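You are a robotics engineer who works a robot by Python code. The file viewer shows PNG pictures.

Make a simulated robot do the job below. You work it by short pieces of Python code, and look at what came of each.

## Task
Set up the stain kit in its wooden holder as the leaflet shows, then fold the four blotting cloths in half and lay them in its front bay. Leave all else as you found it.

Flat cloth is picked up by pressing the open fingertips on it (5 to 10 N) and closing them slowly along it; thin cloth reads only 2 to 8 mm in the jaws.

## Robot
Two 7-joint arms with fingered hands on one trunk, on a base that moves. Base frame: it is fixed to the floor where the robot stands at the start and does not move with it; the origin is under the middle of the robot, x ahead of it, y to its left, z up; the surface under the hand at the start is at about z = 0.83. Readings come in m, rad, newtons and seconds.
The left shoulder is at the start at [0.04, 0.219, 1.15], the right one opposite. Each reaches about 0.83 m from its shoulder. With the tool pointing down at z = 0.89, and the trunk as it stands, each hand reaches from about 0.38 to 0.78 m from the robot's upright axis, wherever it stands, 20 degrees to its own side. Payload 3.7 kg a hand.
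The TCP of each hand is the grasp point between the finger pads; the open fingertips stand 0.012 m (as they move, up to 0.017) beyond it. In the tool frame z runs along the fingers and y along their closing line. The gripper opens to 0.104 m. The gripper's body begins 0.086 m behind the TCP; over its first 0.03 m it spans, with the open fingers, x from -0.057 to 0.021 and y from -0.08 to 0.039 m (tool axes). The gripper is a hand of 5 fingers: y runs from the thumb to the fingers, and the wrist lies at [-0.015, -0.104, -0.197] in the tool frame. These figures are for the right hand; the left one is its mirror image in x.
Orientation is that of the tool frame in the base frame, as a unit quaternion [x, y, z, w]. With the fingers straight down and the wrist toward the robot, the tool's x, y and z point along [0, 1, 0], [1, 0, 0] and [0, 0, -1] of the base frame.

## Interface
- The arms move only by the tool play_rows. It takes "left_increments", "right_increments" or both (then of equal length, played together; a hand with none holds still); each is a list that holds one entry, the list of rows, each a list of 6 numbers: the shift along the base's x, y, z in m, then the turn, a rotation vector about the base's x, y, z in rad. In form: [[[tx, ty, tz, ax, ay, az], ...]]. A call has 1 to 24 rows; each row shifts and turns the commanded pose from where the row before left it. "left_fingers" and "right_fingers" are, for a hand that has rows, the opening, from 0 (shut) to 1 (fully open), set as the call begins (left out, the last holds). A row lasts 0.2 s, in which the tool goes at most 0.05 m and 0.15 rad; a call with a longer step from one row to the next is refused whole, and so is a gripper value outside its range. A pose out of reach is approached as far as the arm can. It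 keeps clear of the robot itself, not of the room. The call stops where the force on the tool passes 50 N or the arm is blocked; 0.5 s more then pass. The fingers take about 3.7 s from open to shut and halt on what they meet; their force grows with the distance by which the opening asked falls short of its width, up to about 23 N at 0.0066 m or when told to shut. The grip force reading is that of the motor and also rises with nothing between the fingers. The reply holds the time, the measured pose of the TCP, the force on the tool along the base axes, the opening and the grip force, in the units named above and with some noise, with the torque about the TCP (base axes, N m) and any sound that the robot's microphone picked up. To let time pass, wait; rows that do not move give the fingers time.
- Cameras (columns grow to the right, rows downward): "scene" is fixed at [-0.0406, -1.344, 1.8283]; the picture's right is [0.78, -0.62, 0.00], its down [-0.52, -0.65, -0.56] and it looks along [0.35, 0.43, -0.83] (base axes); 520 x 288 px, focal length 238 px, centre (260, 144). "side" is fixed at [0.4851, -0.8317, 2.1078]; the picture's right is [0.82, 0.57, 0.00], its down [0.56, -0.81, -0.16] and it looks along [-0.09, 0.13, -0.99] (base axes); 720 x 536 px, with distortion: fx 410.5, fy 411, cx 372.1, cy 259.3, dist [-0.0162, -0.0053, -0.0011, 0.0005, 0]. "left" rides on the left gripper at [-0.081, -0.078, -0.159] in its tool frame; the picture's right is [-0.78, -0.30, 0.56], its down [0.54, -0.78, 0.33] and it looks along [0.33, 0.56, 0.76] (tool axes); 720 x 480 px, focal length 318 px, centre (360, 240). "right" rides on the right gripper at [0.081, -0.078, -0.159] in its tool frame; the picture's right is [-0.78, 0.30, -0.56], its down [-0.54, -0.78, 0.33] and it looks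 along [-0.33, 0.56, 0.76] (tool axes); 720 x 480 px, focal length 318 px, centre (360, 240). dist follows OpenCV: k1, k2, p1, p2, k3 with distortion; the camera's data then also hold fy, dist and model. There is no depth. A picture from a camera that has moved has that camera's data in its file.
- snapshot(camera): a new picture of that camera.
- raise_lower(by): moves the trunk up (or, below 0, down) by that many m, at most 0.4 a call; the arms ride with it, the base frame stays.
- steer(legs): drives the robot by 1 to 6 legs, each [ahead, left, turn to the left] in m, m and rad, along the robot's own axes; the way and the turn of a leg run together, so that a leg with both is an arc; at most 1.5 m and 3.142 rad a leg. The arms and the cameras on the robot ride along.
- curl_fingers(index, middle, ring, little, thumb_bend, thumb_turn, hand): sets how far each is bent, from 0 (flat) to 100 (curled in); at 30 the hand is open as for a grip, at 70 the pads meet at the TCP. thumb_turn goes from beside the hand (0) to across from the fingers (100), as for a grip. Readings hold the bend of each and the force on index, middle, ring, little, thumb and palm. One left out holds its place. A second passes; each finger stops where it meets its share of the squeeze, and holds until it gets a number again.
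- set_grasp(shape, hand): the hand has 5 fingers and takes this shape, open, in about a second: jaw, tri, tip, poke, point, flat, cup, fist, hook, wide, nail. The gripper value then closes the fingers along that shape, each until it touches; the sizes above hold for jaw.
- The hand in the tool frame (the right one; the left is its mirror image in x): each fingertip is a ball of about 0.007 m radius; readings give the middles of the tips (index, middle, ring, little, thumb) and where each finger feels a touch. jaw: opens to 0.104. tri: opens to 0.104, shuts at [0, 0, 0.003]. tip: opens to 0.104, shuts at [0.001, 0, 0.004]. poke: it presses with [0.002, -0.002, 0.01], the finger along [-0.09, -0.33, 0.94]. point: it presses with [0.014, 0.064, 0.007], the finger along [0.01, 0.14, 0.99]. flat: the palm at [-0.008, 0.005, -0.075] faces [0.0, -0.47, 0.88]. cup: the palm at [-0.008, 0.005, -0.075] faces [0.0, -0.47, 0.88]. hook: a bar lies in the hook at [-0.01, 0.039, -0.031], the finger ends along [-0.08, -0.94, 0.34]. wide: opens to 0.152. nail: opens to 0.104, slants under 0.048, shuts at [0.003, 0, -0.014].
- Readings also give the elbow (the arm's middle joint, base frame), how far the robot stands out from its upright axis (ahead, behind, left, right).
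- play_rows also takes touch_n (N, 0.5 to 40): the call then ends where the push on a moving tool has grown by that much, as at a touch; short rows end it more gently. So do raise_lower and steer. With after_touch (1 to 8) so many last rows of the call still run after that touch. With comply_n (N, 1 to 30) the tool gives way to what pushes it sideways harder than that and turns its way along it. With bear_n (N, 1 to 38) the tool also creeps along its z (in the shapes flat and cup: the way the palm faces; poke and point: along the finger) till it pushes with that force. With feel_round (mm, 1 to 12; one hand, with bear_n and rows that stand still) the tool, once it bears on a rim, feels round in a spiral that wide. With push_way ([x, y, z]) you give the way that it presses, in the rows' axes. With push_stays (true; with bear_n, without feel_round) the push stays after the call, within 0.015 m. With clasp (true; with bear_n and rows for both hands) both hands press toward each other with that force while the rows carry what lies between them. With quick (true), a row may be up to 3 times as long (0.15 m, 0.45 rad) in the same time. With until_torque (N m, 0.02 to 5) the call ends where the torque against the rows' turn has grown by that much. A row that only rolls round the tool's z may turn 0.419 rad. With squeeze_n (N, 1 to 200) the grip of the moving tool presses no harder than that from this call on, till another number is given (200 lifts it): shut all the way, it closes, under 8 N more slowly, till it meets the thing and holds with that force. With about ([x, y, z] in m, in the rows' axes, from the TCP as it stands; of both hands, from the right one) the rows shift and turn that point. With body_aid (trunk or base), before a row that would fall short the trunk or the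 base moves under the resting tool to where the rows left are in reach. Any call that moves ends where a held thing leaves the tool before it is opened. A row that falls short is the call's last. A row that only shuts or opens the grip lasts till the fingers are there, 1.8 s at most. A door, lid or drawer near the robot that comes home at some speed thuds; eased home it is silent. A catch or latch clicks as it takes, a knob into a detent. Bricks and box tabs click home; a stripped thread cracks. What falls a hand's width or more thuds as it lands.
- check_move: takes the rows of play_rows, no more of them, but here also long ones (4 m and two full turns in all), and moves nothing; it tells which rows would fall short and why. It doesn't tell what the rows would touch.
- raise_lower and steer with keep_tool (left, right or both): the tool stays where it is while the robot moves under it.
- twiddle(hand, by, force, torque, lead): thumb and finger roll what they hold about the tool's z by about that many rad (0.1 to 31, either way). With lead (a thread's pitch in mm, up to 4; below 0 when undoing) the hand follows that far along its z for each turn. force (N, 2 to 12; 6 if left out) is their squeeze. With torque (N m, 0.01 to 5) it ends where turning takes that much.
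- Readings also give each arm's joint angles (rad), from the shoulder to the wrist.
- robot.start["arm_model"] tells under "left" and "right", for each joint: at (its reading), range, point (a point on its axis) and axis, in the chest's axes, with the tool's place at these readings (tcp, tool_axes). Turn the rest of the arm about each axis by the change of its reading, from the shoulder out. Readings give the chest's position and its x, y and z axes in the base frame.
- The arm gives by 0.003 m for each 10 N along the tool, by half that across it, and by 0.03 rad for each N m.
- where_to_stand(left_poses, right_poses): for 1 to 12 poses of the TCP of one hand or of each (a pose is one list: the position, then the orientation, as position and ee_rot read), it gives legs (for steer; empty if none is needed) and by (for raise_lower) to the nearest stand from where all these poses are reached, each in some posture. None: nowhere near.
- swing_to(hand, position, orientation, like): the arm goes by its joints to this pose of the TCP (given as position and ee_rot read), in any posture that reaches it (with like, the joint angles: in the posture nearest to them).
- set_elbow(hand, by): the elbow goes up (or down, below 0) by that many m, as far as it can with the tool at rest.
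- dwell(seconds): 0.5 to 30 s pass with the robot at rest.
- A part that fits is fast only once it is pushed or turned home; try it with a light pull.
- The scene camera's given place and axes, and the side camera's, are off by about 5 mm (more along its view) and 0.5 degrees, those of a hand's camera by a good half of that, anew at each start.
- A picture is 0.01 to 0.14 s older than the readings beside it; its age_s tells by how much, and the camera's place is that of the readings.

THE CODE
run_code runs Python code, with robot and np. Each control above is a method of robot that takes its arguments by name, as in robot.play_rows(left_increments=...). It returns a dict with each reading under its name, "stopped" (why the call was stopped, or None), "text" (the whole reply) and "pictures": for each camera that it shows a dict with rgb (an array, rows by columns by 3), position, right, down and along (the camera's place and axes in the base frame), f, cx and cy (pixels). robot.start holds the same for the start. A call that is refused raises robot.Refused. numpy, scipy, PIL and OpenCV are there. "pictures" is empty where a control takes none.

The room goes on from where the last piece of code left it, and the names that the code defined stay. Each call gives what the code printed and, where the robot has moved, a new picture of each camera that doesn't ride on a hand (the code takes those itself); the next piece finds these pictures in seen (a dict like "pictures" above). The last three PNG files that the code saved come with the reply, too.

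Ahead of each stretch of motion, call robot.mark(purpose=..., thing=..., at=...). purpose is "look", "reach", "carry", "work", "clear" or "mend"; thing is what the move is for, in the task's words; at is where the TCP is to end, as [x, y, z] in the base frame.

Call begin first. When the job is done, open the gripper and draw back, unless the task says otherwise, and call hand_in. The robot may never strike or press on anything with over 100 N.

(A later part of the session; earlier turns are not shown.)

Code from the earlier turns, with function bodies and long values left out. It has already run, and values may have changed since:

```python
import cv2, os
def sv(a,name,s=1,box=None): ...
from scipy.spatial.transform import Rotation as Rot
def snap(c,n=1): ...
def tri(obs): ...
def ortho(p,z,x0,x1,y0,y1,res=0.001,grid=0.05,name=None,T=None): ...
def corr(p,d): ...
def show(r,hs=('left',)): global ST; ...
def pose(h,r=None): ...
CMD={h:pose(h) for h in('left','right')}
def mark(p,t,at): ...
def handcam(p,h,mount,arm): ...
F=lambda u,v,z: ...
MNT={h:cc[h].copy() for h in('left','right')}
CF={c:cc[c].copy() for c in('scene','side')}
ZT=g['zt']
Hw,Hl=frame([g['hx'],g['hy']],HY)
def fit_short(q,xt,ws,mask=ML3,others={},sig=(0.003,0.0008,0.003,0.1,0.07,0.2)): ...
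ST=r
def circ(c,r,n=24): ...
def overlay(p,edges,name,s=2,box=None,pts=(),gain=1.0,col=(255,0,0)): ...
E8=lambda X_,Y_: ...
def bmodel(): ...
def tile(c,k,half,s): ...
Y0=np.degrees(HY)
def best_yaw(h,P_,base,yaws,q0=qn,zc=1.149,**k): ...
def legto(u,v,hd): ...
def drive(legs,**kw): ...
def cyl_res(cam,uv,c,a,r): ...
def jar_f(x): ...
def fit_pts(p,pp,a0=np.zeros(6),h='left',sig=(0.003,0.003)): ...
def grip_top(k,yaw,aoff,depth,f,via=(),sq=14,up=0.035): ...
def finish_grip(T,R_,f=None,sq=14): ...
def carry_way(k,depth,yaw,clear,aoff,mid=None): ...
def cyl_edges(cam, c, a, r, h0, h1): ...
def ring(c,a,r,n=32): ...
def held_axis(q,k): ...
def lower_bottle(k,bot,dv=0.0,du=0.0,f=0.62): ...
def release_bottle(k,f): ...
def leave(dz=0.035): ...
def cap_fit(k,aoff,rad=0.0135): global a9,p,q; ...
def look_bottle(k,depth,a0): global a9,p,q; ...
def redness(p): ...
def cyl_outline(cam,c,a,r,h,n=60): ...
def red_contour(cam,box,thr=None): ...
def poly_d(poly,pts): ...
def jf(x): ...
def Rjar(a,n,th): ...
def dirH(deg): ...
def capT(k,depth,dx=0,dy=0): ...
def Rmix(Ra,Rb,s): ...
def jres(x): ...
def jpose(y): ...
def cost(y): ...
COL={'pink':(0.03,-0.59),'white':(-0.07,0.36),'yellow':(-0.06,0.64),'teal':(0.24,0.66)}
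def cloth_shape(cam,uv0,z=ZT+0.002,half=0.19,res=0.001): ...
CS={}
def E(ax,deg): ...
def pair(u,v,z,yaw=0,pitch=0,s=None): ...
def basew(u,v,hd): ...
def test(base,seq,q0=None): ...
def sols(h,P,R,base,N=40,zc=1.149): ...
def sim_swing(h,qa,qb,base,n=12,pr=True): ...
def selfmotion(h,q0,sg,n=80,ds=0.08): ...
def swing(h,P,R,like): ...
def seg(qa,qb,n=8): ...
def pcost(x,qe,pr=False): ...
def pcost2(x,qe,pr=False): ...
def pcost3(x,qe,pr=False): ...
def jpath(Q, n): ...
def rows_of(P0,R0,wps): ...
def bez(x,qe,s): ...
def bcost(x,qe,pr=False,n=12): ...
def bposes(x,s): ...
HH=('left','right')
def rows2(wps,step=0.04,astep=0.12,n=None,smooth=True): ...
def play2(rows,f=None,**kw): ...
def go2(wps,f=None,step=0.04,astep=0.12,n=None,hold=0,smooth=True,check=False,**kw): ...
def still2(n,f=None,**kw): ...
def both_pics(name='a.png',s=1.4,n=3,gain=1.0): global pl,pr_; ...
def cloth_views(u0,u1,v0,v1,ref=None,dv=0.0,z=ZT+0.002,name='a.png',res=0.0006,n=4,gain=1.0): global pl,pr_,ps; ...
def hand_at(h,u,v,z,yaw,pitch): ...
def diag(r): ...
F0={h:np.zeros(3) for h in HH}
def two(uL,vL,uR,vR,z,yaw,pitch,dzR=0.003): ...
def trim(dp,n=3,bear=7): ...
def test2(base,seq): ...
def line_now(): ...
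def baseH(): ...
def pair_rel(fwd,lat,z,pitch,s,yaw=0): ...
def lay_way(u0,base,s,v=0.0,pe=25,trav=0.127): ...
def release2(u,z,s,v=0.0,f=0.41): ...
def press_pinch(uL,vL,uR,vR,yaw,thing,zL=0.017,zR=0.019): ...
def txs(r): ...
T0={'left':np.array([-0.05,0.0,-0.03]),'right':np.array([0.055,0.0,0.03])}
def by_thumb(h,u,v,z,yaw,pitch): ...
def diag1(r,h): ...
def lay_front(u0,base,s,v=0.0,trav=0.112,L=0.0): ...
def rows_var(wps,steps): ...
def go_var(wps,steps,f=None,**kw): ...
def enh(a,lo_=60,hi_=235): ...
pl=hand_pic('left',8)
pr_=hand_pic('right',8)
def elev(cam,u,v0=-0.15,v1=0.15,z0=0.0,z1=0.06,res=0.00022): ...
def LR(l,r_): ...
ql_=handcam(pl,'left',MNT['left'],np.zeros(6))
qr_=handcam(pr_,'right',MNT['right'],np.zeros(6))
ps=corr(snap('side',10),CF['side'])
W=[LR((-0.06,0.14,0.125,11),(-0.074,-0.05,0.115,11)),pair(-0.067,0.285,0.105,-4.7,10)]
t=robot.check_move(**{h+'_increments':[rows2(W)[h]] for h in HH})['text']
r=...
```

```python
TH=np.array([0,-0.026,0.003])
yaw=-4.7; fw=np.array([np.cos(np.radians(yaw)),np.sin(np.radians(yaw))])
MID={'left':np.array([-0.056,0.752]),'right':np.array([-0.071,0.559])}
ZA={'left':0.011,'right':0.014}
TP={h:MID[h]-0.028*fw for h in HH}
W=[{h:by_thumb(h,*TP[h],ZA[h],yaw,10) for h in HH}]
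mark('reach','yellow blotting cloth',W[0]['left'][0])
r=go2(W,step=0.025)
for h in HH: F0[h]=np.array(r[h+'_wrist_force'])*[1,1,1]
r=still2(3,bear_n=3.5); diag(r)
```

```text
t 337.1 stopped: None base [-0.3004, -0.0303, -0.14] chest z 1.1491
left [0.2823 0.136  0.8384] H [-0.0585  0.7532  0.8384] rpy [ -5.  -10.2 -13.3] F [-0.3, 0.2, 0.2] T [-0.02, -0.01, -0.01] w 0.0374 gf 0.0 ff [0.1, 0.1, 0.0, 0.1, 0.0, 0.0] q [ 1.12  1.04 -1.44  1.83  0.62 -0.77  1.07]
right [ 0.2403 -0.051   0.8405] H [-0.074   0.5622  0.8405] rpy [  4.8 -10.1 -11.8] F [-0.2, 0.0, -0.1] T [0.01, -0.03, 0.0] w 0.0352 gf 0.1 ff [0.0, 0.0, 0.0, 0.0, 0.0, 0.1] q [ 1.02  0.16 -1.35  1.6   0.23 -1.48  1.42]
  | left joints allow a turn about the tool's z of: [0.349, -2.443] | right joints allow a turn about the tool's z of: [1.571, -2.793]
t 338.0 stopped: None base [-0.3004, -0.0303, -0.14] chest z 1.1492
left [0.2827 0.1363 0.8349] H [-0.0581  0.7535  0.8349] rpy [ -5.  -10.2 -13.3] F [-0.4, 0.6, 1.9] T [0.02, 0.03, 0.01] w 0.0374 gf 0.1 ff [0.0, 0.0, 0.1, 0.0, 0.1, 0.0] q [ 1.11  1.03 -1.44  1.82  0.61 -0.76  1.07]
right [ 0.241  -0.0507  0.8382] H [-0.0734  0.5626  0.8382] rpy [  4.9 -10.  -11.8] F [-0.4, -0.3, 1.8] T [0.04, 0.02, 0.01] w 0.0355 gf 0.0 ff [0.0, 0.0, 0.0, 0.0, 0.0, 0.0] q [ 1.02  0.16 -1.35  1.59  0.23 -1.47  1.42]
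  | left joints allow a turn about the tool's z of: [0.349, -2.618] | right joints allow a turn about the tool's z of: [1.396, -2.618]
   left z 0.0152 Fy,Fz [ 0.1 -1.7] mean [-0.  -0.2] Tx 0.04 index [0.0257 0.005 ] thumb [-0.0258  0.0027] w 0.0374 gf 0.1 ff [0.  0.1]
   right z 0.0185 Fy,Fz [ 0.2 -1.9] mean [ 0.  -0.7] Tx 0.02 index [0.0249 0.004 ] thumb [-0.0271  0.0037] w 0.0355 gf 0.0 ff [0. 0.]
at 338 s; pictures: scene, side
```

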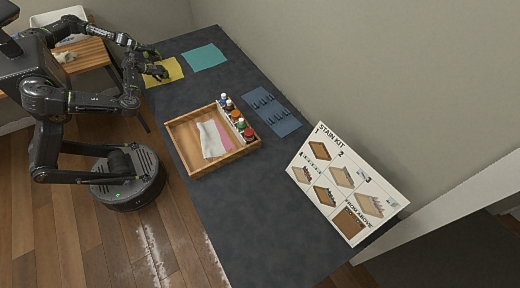

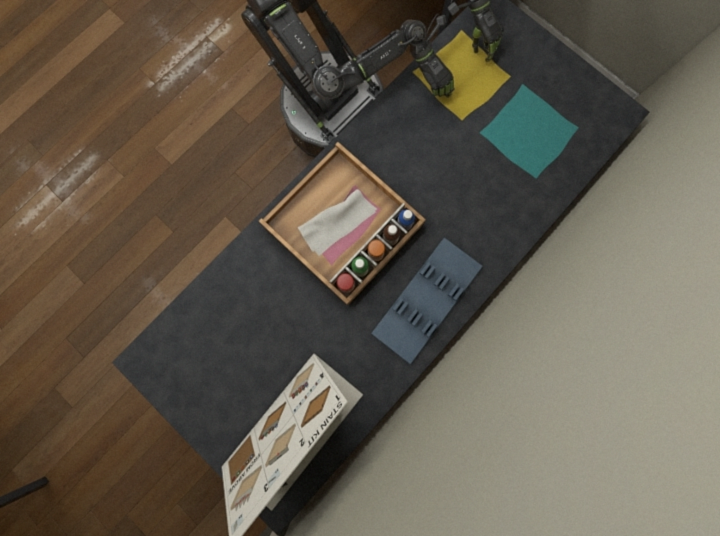

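```python
def seed_rows(yaw,push=0.011,p0=10,p1=1.3,n1=3,n2=3,n0=1):
    rows={}
    for h in HH:
        P_,R_=pose(h); fwd=E('z',Y0+yaw)@np.array([1.,0,0]); lat=E('z',Y0+yaw)@np.array([0,1.,0])
        rr=[[0.0]*6]*n0+[[float(v) for v in np.r_[fwd*push/n1,0,0,0]]]*n1
        tip=R_@TH; dR=Rot.from_rotvec(lat*np.radians(p0-p1)/n2)
        for i in range(n2):
            t2=dR.apply(tip); rr=rr+[[float(v) for v in np.r_[tip-t2,dR.as_rotvec()]]]; tip=t2
        rows[h]=rr
    return rows
rows=seed_rows(yaw)
print(np.round(rows['left'],4))
# sanity: resulting pitch
for h in HH:
    P_,R_=pose(h)
    for x in rows[h]: P_=P_+x[:3]; R_=Rot.from_rotvec(x[3:]).as_matrix()@R_
    Rt=hand_at(h,0,0,0,yaw,1.3)[1]; print(h,np.degrees(Rot.from_matrix(R_@Rt.T).as_rotvec()).round(2),Hl(P_)-[0,0,ZT])
```

```text
[[ 0.      0.      0.      0.      0.      0.    ]
 [ 0.0036 -0.0008  0.      0.      0.      0.    ]
 [ 0.0036 -0.0008  0.      0.      0.      0.    ]
 [ 0.0036 -0.0008  0.      0.      0.      0.    ]
 [ 0.0003 -0.0001 -0.0013  0.0111  0.0494  0.    ]
 [ 0.0003 -0.0001 -0.0013  0.0111  0.0494  0.    ]
 [ 0.0002 -0.     -0.0013  0.0111  0.0494  0.    ]]
left [-0.2  -0.2   0.37] [-0.0463  0.7526  0.0113]
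right [ 0.04 -0.04 -0.07] [-0.0616  0.5616  0.0146]
at 338 s; pictures: none, as the robot has not moved
```

```python
mark('work','yellow blotting cloth',F(-0.0463,0.7526,0.0113))
r=play2(rows,bear_n=3.5); diag(r)
for h in HH: CMD[h]=pose(h)
cloth_views(-0.24,0.12,0.48,0.84,ref=CS['yellow']['P'])
both_pics('b.png')
```

```text
t 339.9 stopped: None base [-0.3003, -0.0303, -0.14] chest z 1.1491
left [0.2945 0.1331 0.8308] H [-0.046   0.752   0.8308] rpy [ -5.2  -1.3 -13.5] F [0.0, 0.2, 0.4] T [-0.04, 0.0, -0.01] w 0.0374 gf 0.1 ff [0.1, 0.0, 0.0, 0.0, 0.0, 0.0] q [ 1.21  0.95 -1.47  1.68  0.9  -0.84  0.87]
right [ 0.2522 -0.0541  0.8345] H [-0.0618  0.5608  0.8345] rpy [  4.8  -1.4 -11.6] F [-0.2, 0.0, 0.1] T [0.0, -0.01, -0.01] w 0.0352 gf 0.0 ff [0.0, 0.1, 0.0, 0.0, 0.0, 0.0] q [ 1.05  0.13 -1.27  1.47  0.4  -1.44  1.31]
  | left joints allow a turn about the tool's z of: [1.92, -2.618] | right joints allow a turn about the tool's z of: [1.222, -2.094]
   left z 0.0111 Fy,Fz [ 0.3 -0.2] mean [ 0.3 -0.2] Tx 0.0 index [0.0257 0.005 ] thumb [-0.0258  0.0027] w 0.0374 gf 0.1 ff [0.1 0. ]
   right z 0.0148 Fy,Fz [ 0.  -0.2] mean [ 0.  -0.2] Tx -0.02 index [0.0249 0.004 ] thumb [-0.0249  0.0025] w 0.0352 gf 0.0 ff [0. 0.]
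at 340 s; pictures: scene, side, a.png, b.png
```

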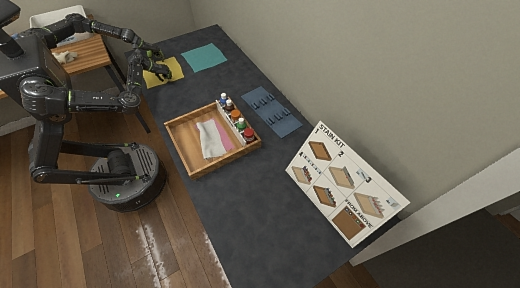

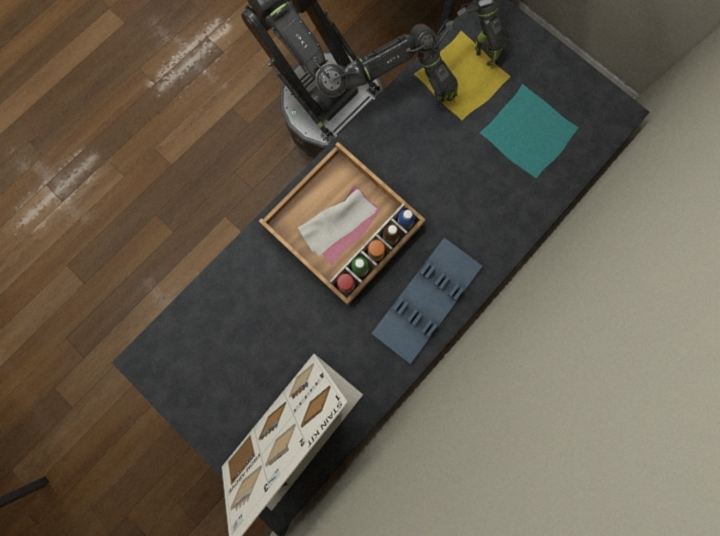

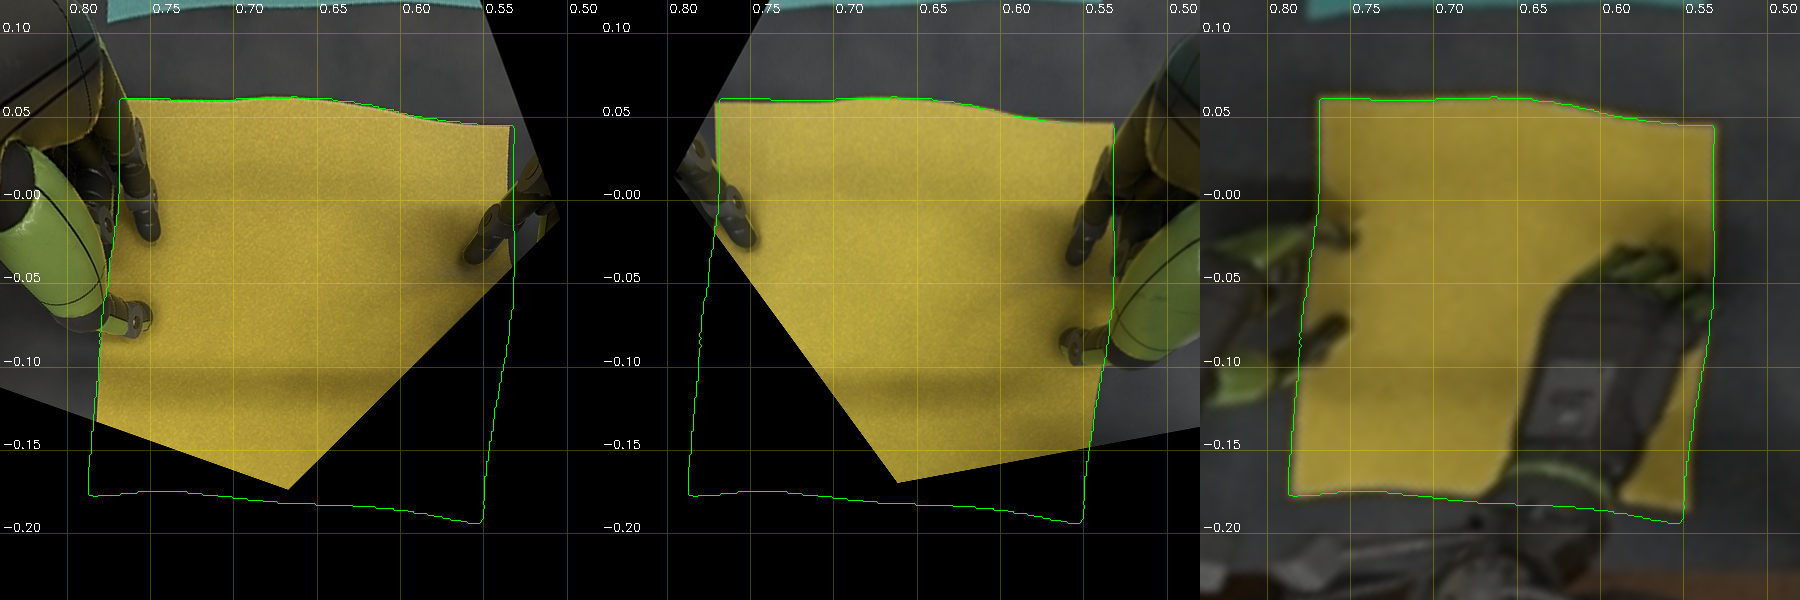

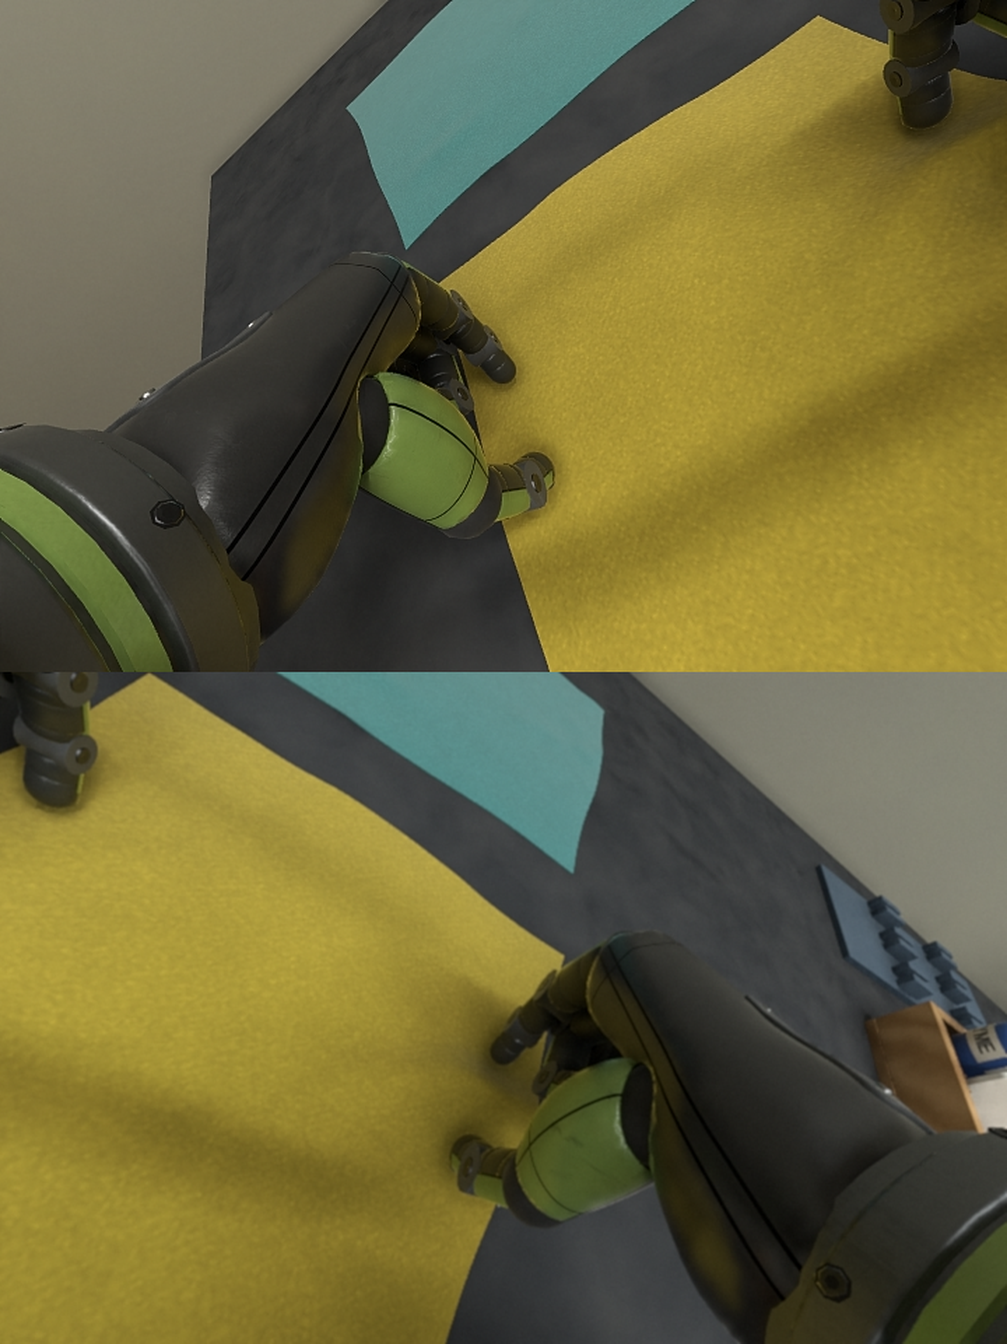

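```python
ims=[]
for p_,box in((pl,(280,180,520,420)),(pr_,(230,180,470,420)),(pl,(560,0,720,160)),(pr_,(0,0,160,160))):
    x0,y0,x1,y1=box; im=np.array(p_['rgb'][y0:y1,x0:x1]).astype(np.uint8)
    ims.append(cv2.resize(im,(640,640),interpolation=cv2.INTER_CUBIC))
sv(np.vstack([np.hstack(ims[:2]),np.hstack(ims[2:])]),'a.png')
im=ortho(ps,ZT+0.002,-0.24,0.12,0.48,0.84,0.0004,0.05,T=Hw)
ref=CS['yellow']['P']; cv2.polylines(im,[np.c_[(0.84-ref[:,1])/0.0004,(0.12-ref[:,0])/0.0004].astype(np.int32)],True,(0,255,0),1); sv(im,'b.png')
print(r['text'])
```

```text
time: 339.9
left_position: [0.2945, 0.1331, 0.8308]
left_ee_rot: [0.785, 0.618, -0.029, 0.037]
left_wrist_force: [0.0, 0.2, 0.4]
left_wrist_torque: [-0.04, 0.0, -0.01]
left_grip_width: 0.0374
left_grip_force: 0.1
left_shape: tip
left_bend: [55.0, 93.0, 95.0, 96.0, 55.0, 100.0]
left_finger forces: [0.1, 0.0, 0.0, 0.0, 0.0, 0.0]
left_fingertips: [[-0.0007, 0.0257, 0.005], [0.009, -0.0024, -0.0468], [0.0256, -0.0069, -0.0554], [0.0357, -0.0073, -0.0612], [0.0001, -0.0258, 0.0027]]
left_joint angles: [1.206, 0.949, -1.47, 1.677, 0.902, -0.843, 0.869]
left_elbow: [-0.0049, 0.3979, 1.0799]
right_position: [0.2522, -0.0541, 0.8345]
right_ee_rot: [0.774, 0.632, 0.04, -0.017]
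right_wrist_force: [-0.2, 0.0, 0.1]
right_wrist_torque: [0.0, -0.01, -0.01]
right_grip_width: 0.0352
right_grip_force: 0.0
right_shape: tip
right_bend: [55.0, 93.0, 95.0, 96.0, 56.0, 100.0]
right_finger forces: [0.0, 0.1, 0.0, 0.0, 0.0, 0.0]
right_fingertips: [[-0.0005, 0.0249, 0.004], [-0.0091, -0.0048, -0.0467], [-0.0246, -0.0066, -0.0552], [-0.0358, -0.0076, -0.0623], [-0.0003, -0.0249, 0.0025]]
right_joint angles: [1.049, 0.127, -1.272, 1.47, 0.405, -1.445, 1.306]
right_elbow: [-0.0159, -0.3129, 0.997]
left joints allow a turn about the tool's z of: [1.92, -2.618]
right joints allow a turn about the tool's z of: [1.222, -2.094]
trunk travel left (down, up): [-0.387, 0.085]
robot x, y, heading: [-0.3003, -0.0303, -0.14]
stands out: [0.61, 0.35, 0.54, 0.3]
chest position: [-0.2935, -0.0292, 1.1491]
chest axes: [[0.9901, -0.1407, -0.0026], [0.1407, 0.9901, -0.0015], [0.0028, 0.0011, 1.0]]
at 340 s; pictures: a.png, b.png
```

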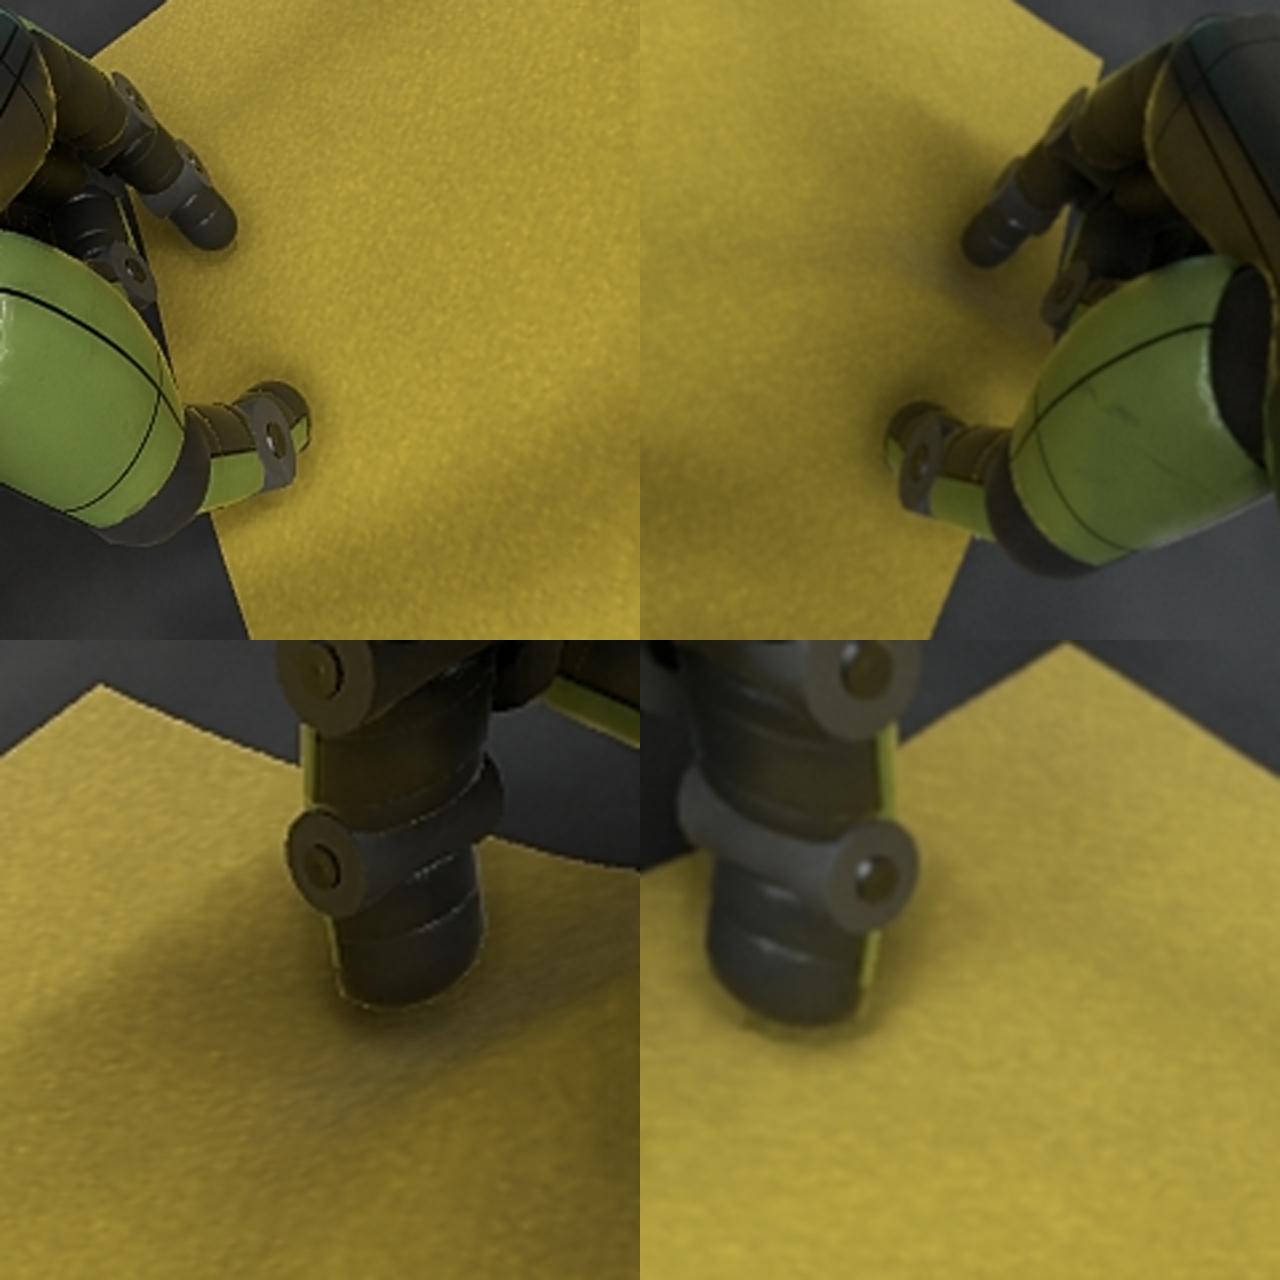

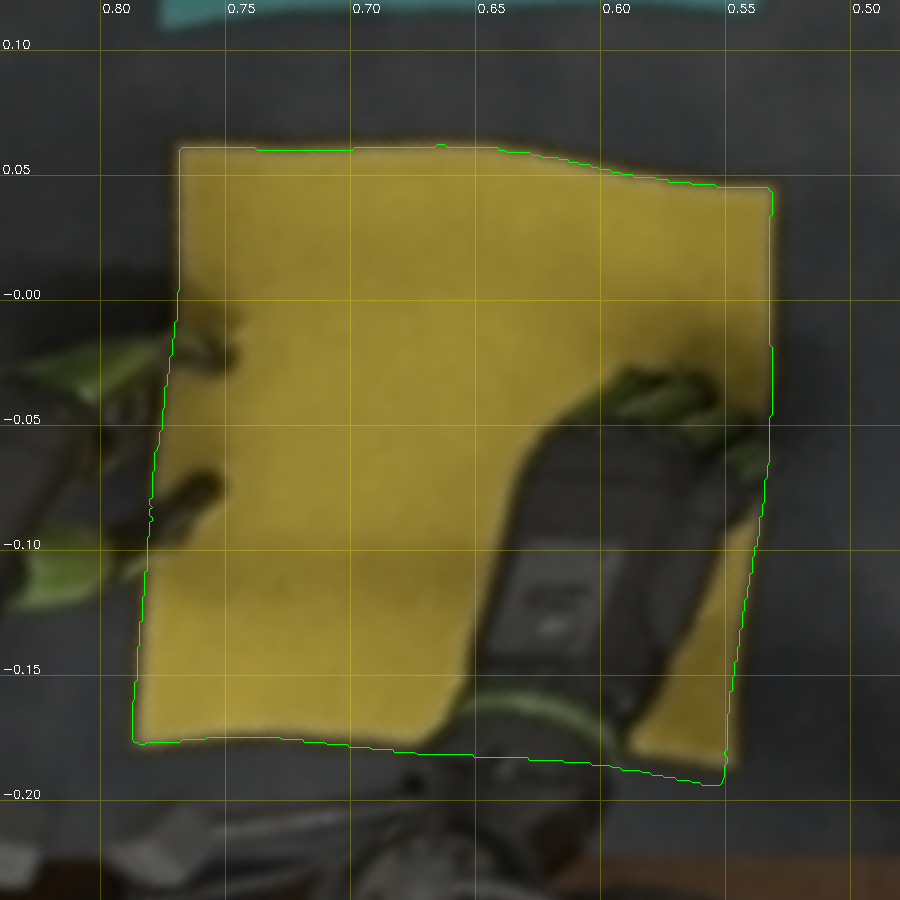

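```python
def tilt_rows(R_,tipT,yaw,dpitch,n):
    """change pitch by dpitch (deg) about a tool point; returns rows and new R"""
    lat=E('z',Y0+yaw)@np.array([0,1.,0]); dR=Rot.from_rotvec(-lat*np.radians(dpitch)/n); tip=R_@tipT; rr=[]
    for i in range(n):
        t2=dR.apply(tip); rr.append([float(v) for v in np.r_[tip-t2,dR.as_rotvec()]]); tip=t2; R_=dR.as_matrix()@R_
    return rr,R_
IX=np.array([0,0.0257,0.005]); Z6=[0.0]*6
fwd=E('z',Y0+yaw)@np.array([1.,0,0])
a_,R1=tilt_rows(pose('left')[1],IX,yaw,-6.5,2)
rowsL=a_+[Z6]*3+[[float(v) for v in np.r_[-fwd*0.003,0,0,0]]]*4
mark('work','yellow blotting cloth',CMD['left'][0]-fwd*0.012)
r=robot.play_rows(left_increments=[rowsL],bear_n=5.5); show(r,HH); diag(r)
CMD['left']=pose('left')
cloth_views(-0.24,0.12,0.48,0.84,ref=CS['yellow']['P'])
both_pics('b.png')
```

```text
t 342.2 stopped: None base [-0.3004, -0.0303, -0.14] chest z 1.1491
left [0.2858 0.1346 0.8329] H [-0.0548  0.7523  0.8329] rpy [ -5.2   4.3 -13.5] F [3.1, -0.6, 4.6] T [-0.08, -0.18, 0.01] w 0.0403 gf 0.1 ff [0.1, 0.0, 0.0, 0.0, 0.0, 0.0] q [ 1.24  0.93 -1.47  1.65  1.03 -0.93  0.79]
right [ 0.2523 -0.0538  0.8345] H [-0.0618  0.5611  0.8345] rpy [  4.7  -1.5 -11.6] F [-0.2, 0.0, 0.0] T [0.01, -0.02, -0.01] w 0.0363 gf 0.1 ff [0.0, 0.1, 0.1, 0.1, 0.0, 0.0] q [ 1.05  0.13 -1.27  1.47  0.4  -1.44  1.31]
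  | left joints allow a turn about the tool's z of: [1.745, -2.443]
   left z 0.0132 Fy,Fz [ 3.2 -4.6] mean [ 3.2 -4.6] Tx -0.18 index [0.0294 0.0032] thumb [-0.0269  0.0032] w 0.0403 gf 0.1 ff [0.1 0. ]
   right z 0.0148 Fy,Fz [ 0.  -0.1] mean [ 0.  -0.1] Tx -0.03 index [0.0249 0.004 ] thumb [-0.0269  0.0034] w 0.0363 gf 0.1 ff [0. 0.]
at 342 s; pictures: scene, side, a.png, b.png
```

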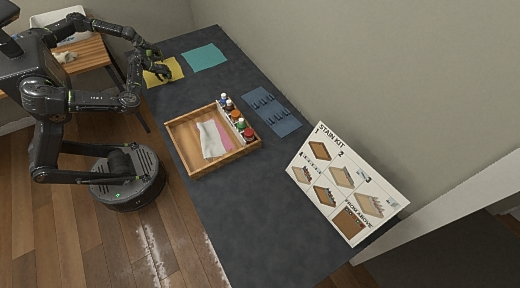

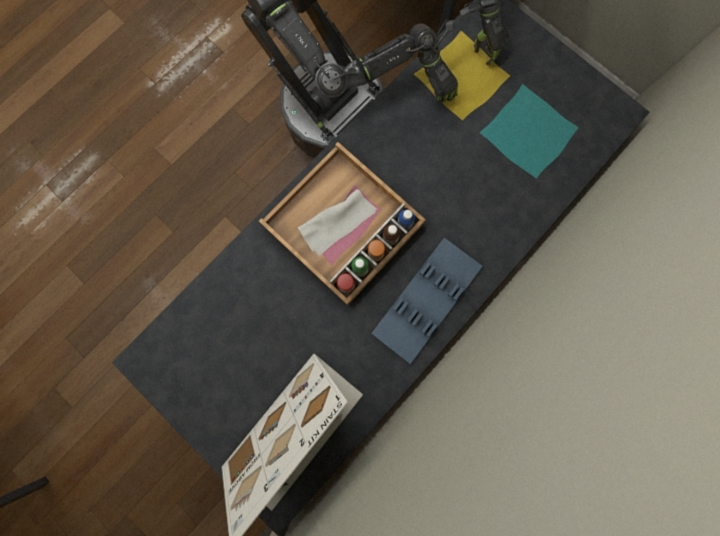

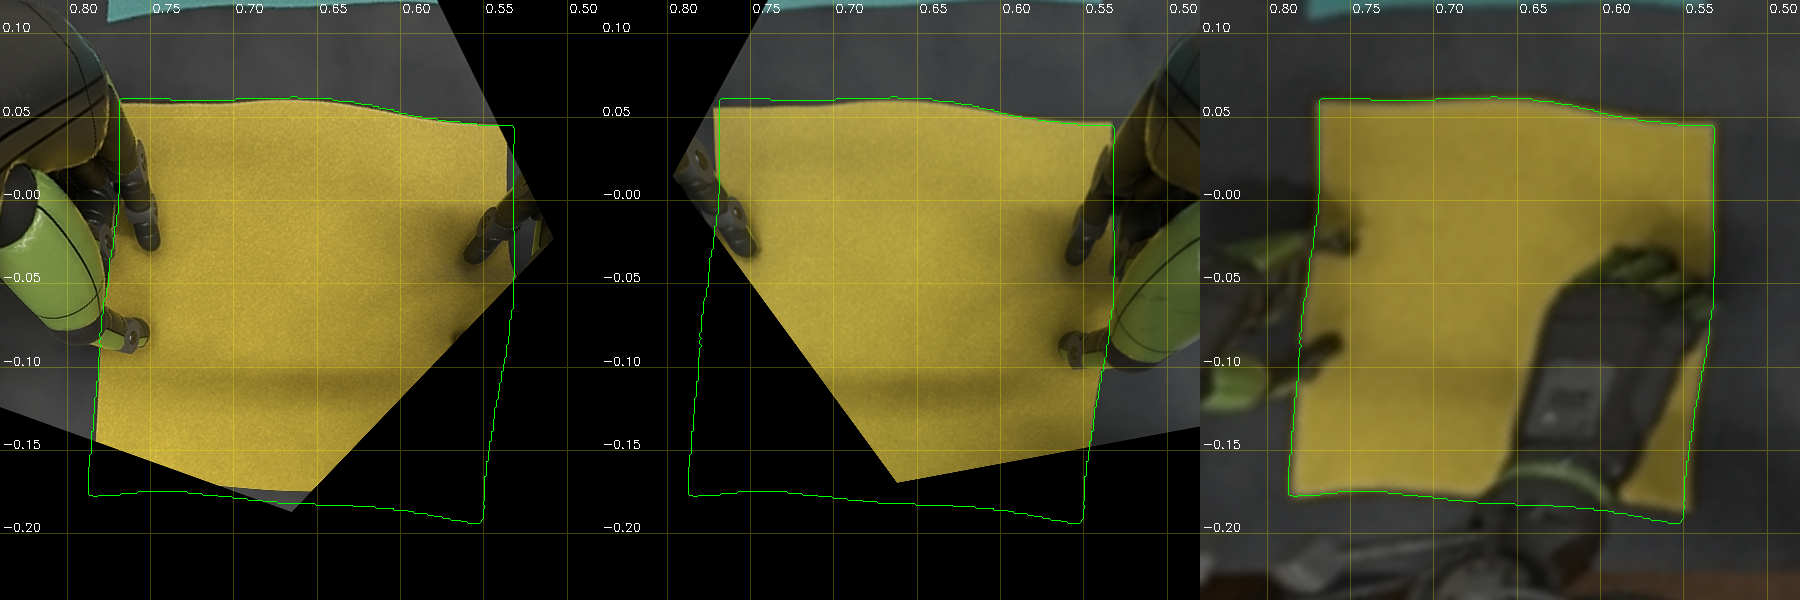

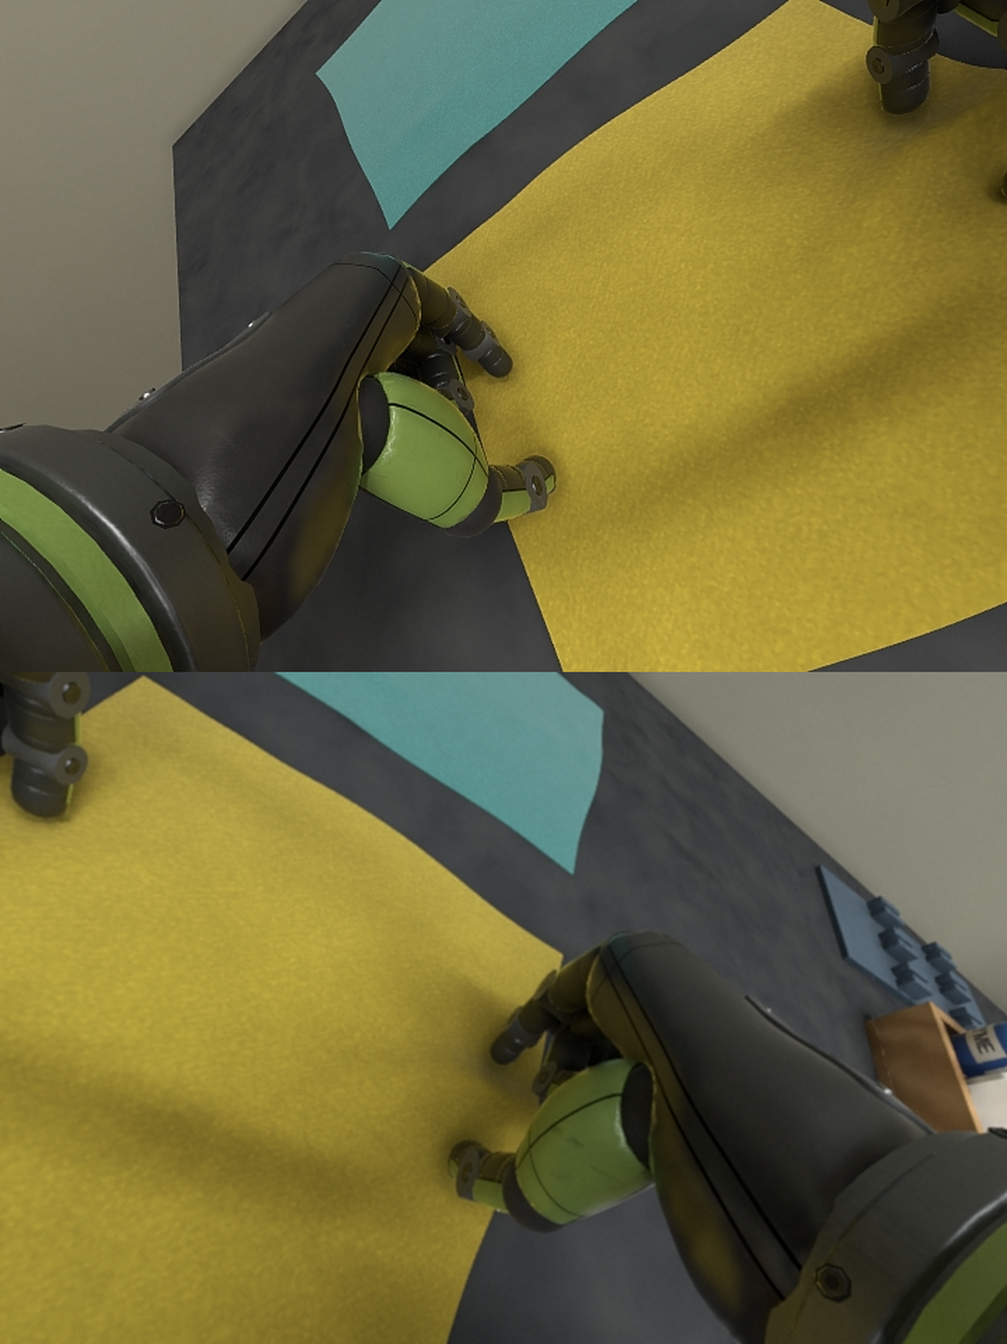

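```python
IX=np.array([0,0.029,0.0035])
a_,_=tilt_rows(pose('left')[1],IX,yaw,4.9,2)
b_,_=tilt_rows(pose('right')[1],np.zeros(3),yaw,-1.5,1)
rows={'left':[[float(v) for v in np.r_[-fwd*0.0025,0,0,0]]]*2+a_+[Z6]*3,'right':b_+[Z6]*6}
r=play2(rows,bear_n=5); diag(r)
for h in HH: CMD[h]=pose(h)
cloth_views(-0.24,0.12,0.48,0.84,ref=CS['yellow']['P'])
both_pics('b.png')
```

```text
t 344.1 stopped: None base [-0.3005, -0.0303, -0.14] chest z 1.1492
left [0.2791 0.1368 0.83  ] H [-0.0618  0.7535  0.83  ] rpy [ -5.2   0.3 -13.4] F [-1.7, 0.1, 6.9] T [0.01, 0.0, 0.03] w 0.037 gf 0.0 ff [0.0, 0.1, 0.0, 0.0, 0.0, 0.1] q [ 1.2   0.97 -1.46  1.72  0.92 -0.87  0.87]
right [ 0.2531 -0.0532  0.8321] H [-0.0611  0.5618  0.8321] rpy [  4.9  -0.1 -11.7] F [1.2, -0.8, 1.4] T [0.09, -0.09, 0.03] w 0.0318 gf 0.1 ff [0.0, 0.0, 0.0, 0.0, 0.0, 0.0] q [ 1.05  0.12 -1.26  1.44  0.43 -1.44  1.29]
  | left joints allow a turn about the tool's z of: [2.094, -2.793] | right joints allow a turn about the tool's z of: [1.222, -2.094]
   left z 0.0103 Fy,Fz [-1.4 -6.6] mean [ 0.5 -5.6] Tx 0.01 index [0.0231 0.0027] thumb [-0.0261  0.0031] w 0.037 gf 0.0 ff [0. 0.]
   right z 0.0124 Fy,Fz [ 1.5 -1.5] mean [ 0.3 -4.2] Tx -0.08 index [0.017  0.0026] thumb [-0.0161  0.0012] w 0.0318 gf 0.1 ff [0. 0.]
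at 345 s; pictures: scene, side, a.png, b.png
```

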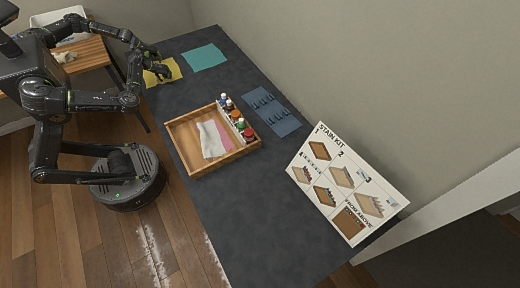

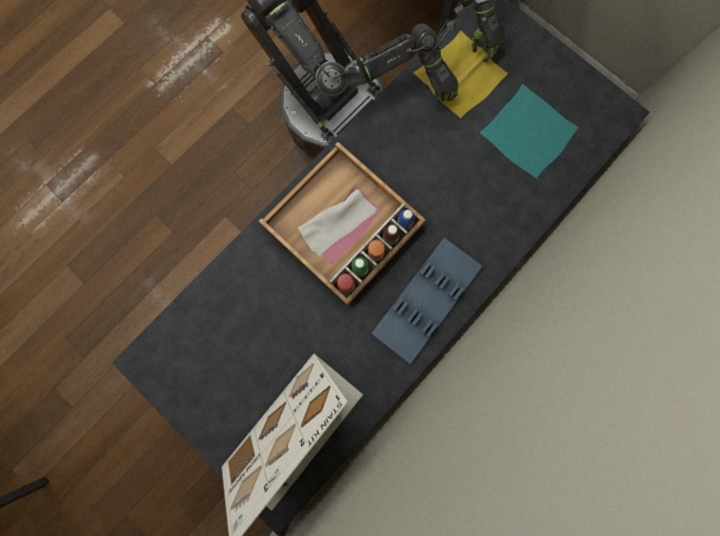

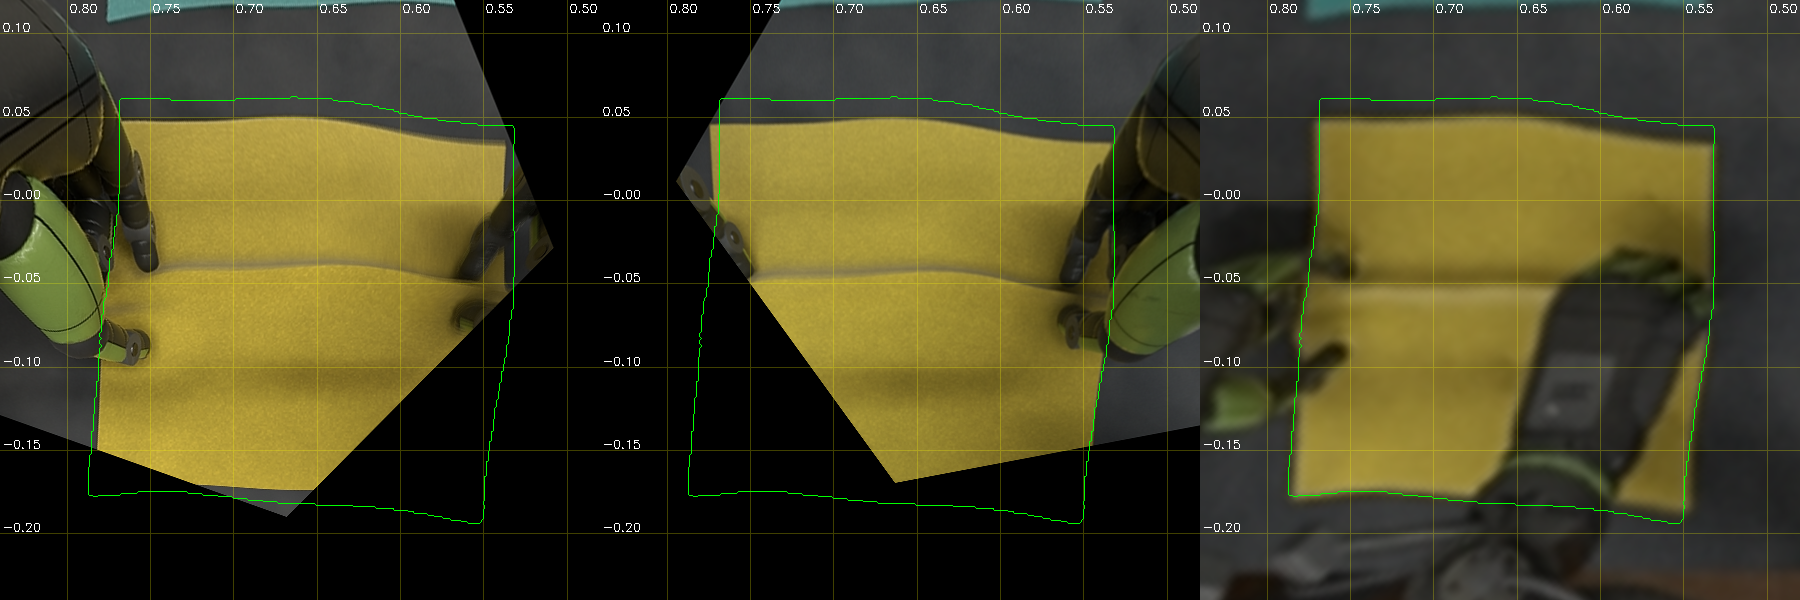

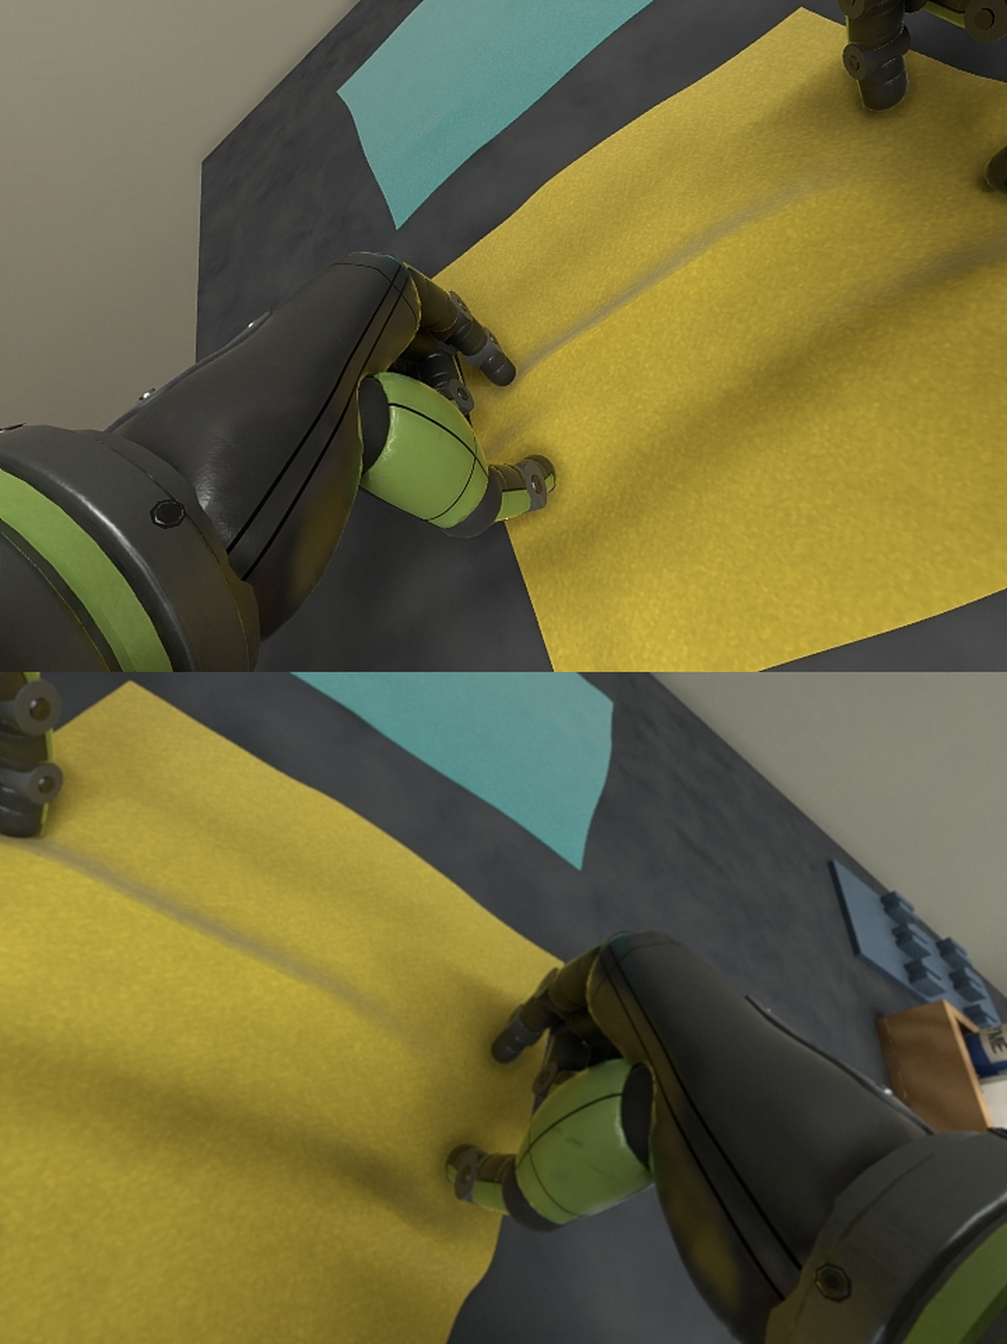

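```python
r=robot.snapshot(camera='left'); print([k for k in r.keys()][:40])
try: diag(r)
except Exception as e: print(e)
cloth_views(-0.24,0.12,0.48,0.84,ref=CS['yellow']['P'])
ims=[]
for p_,box in((pl,(280,180,520,420)),(pr_,(230,180,470,420)),(pl,(560,0,720,160)),(pr_,(0,0,160,160))):
    x0,y0,x1,y1=box; im=np.array(p_['rgb'][y0:y1,x0:x1]).astype(np.uint8)
    ims.append(cv2.resize(im,(640,640),interpolation=cv2.INTER_CUBIC))
sv(np.vstack([np.hstack(ims[:2]),np.hstack(ims[2:])]),'b.png')
```

```text
['stopped', 'text', 'taken', 'pictures']
'left_position'
at 345 s; pictures: a.png, b.png
```

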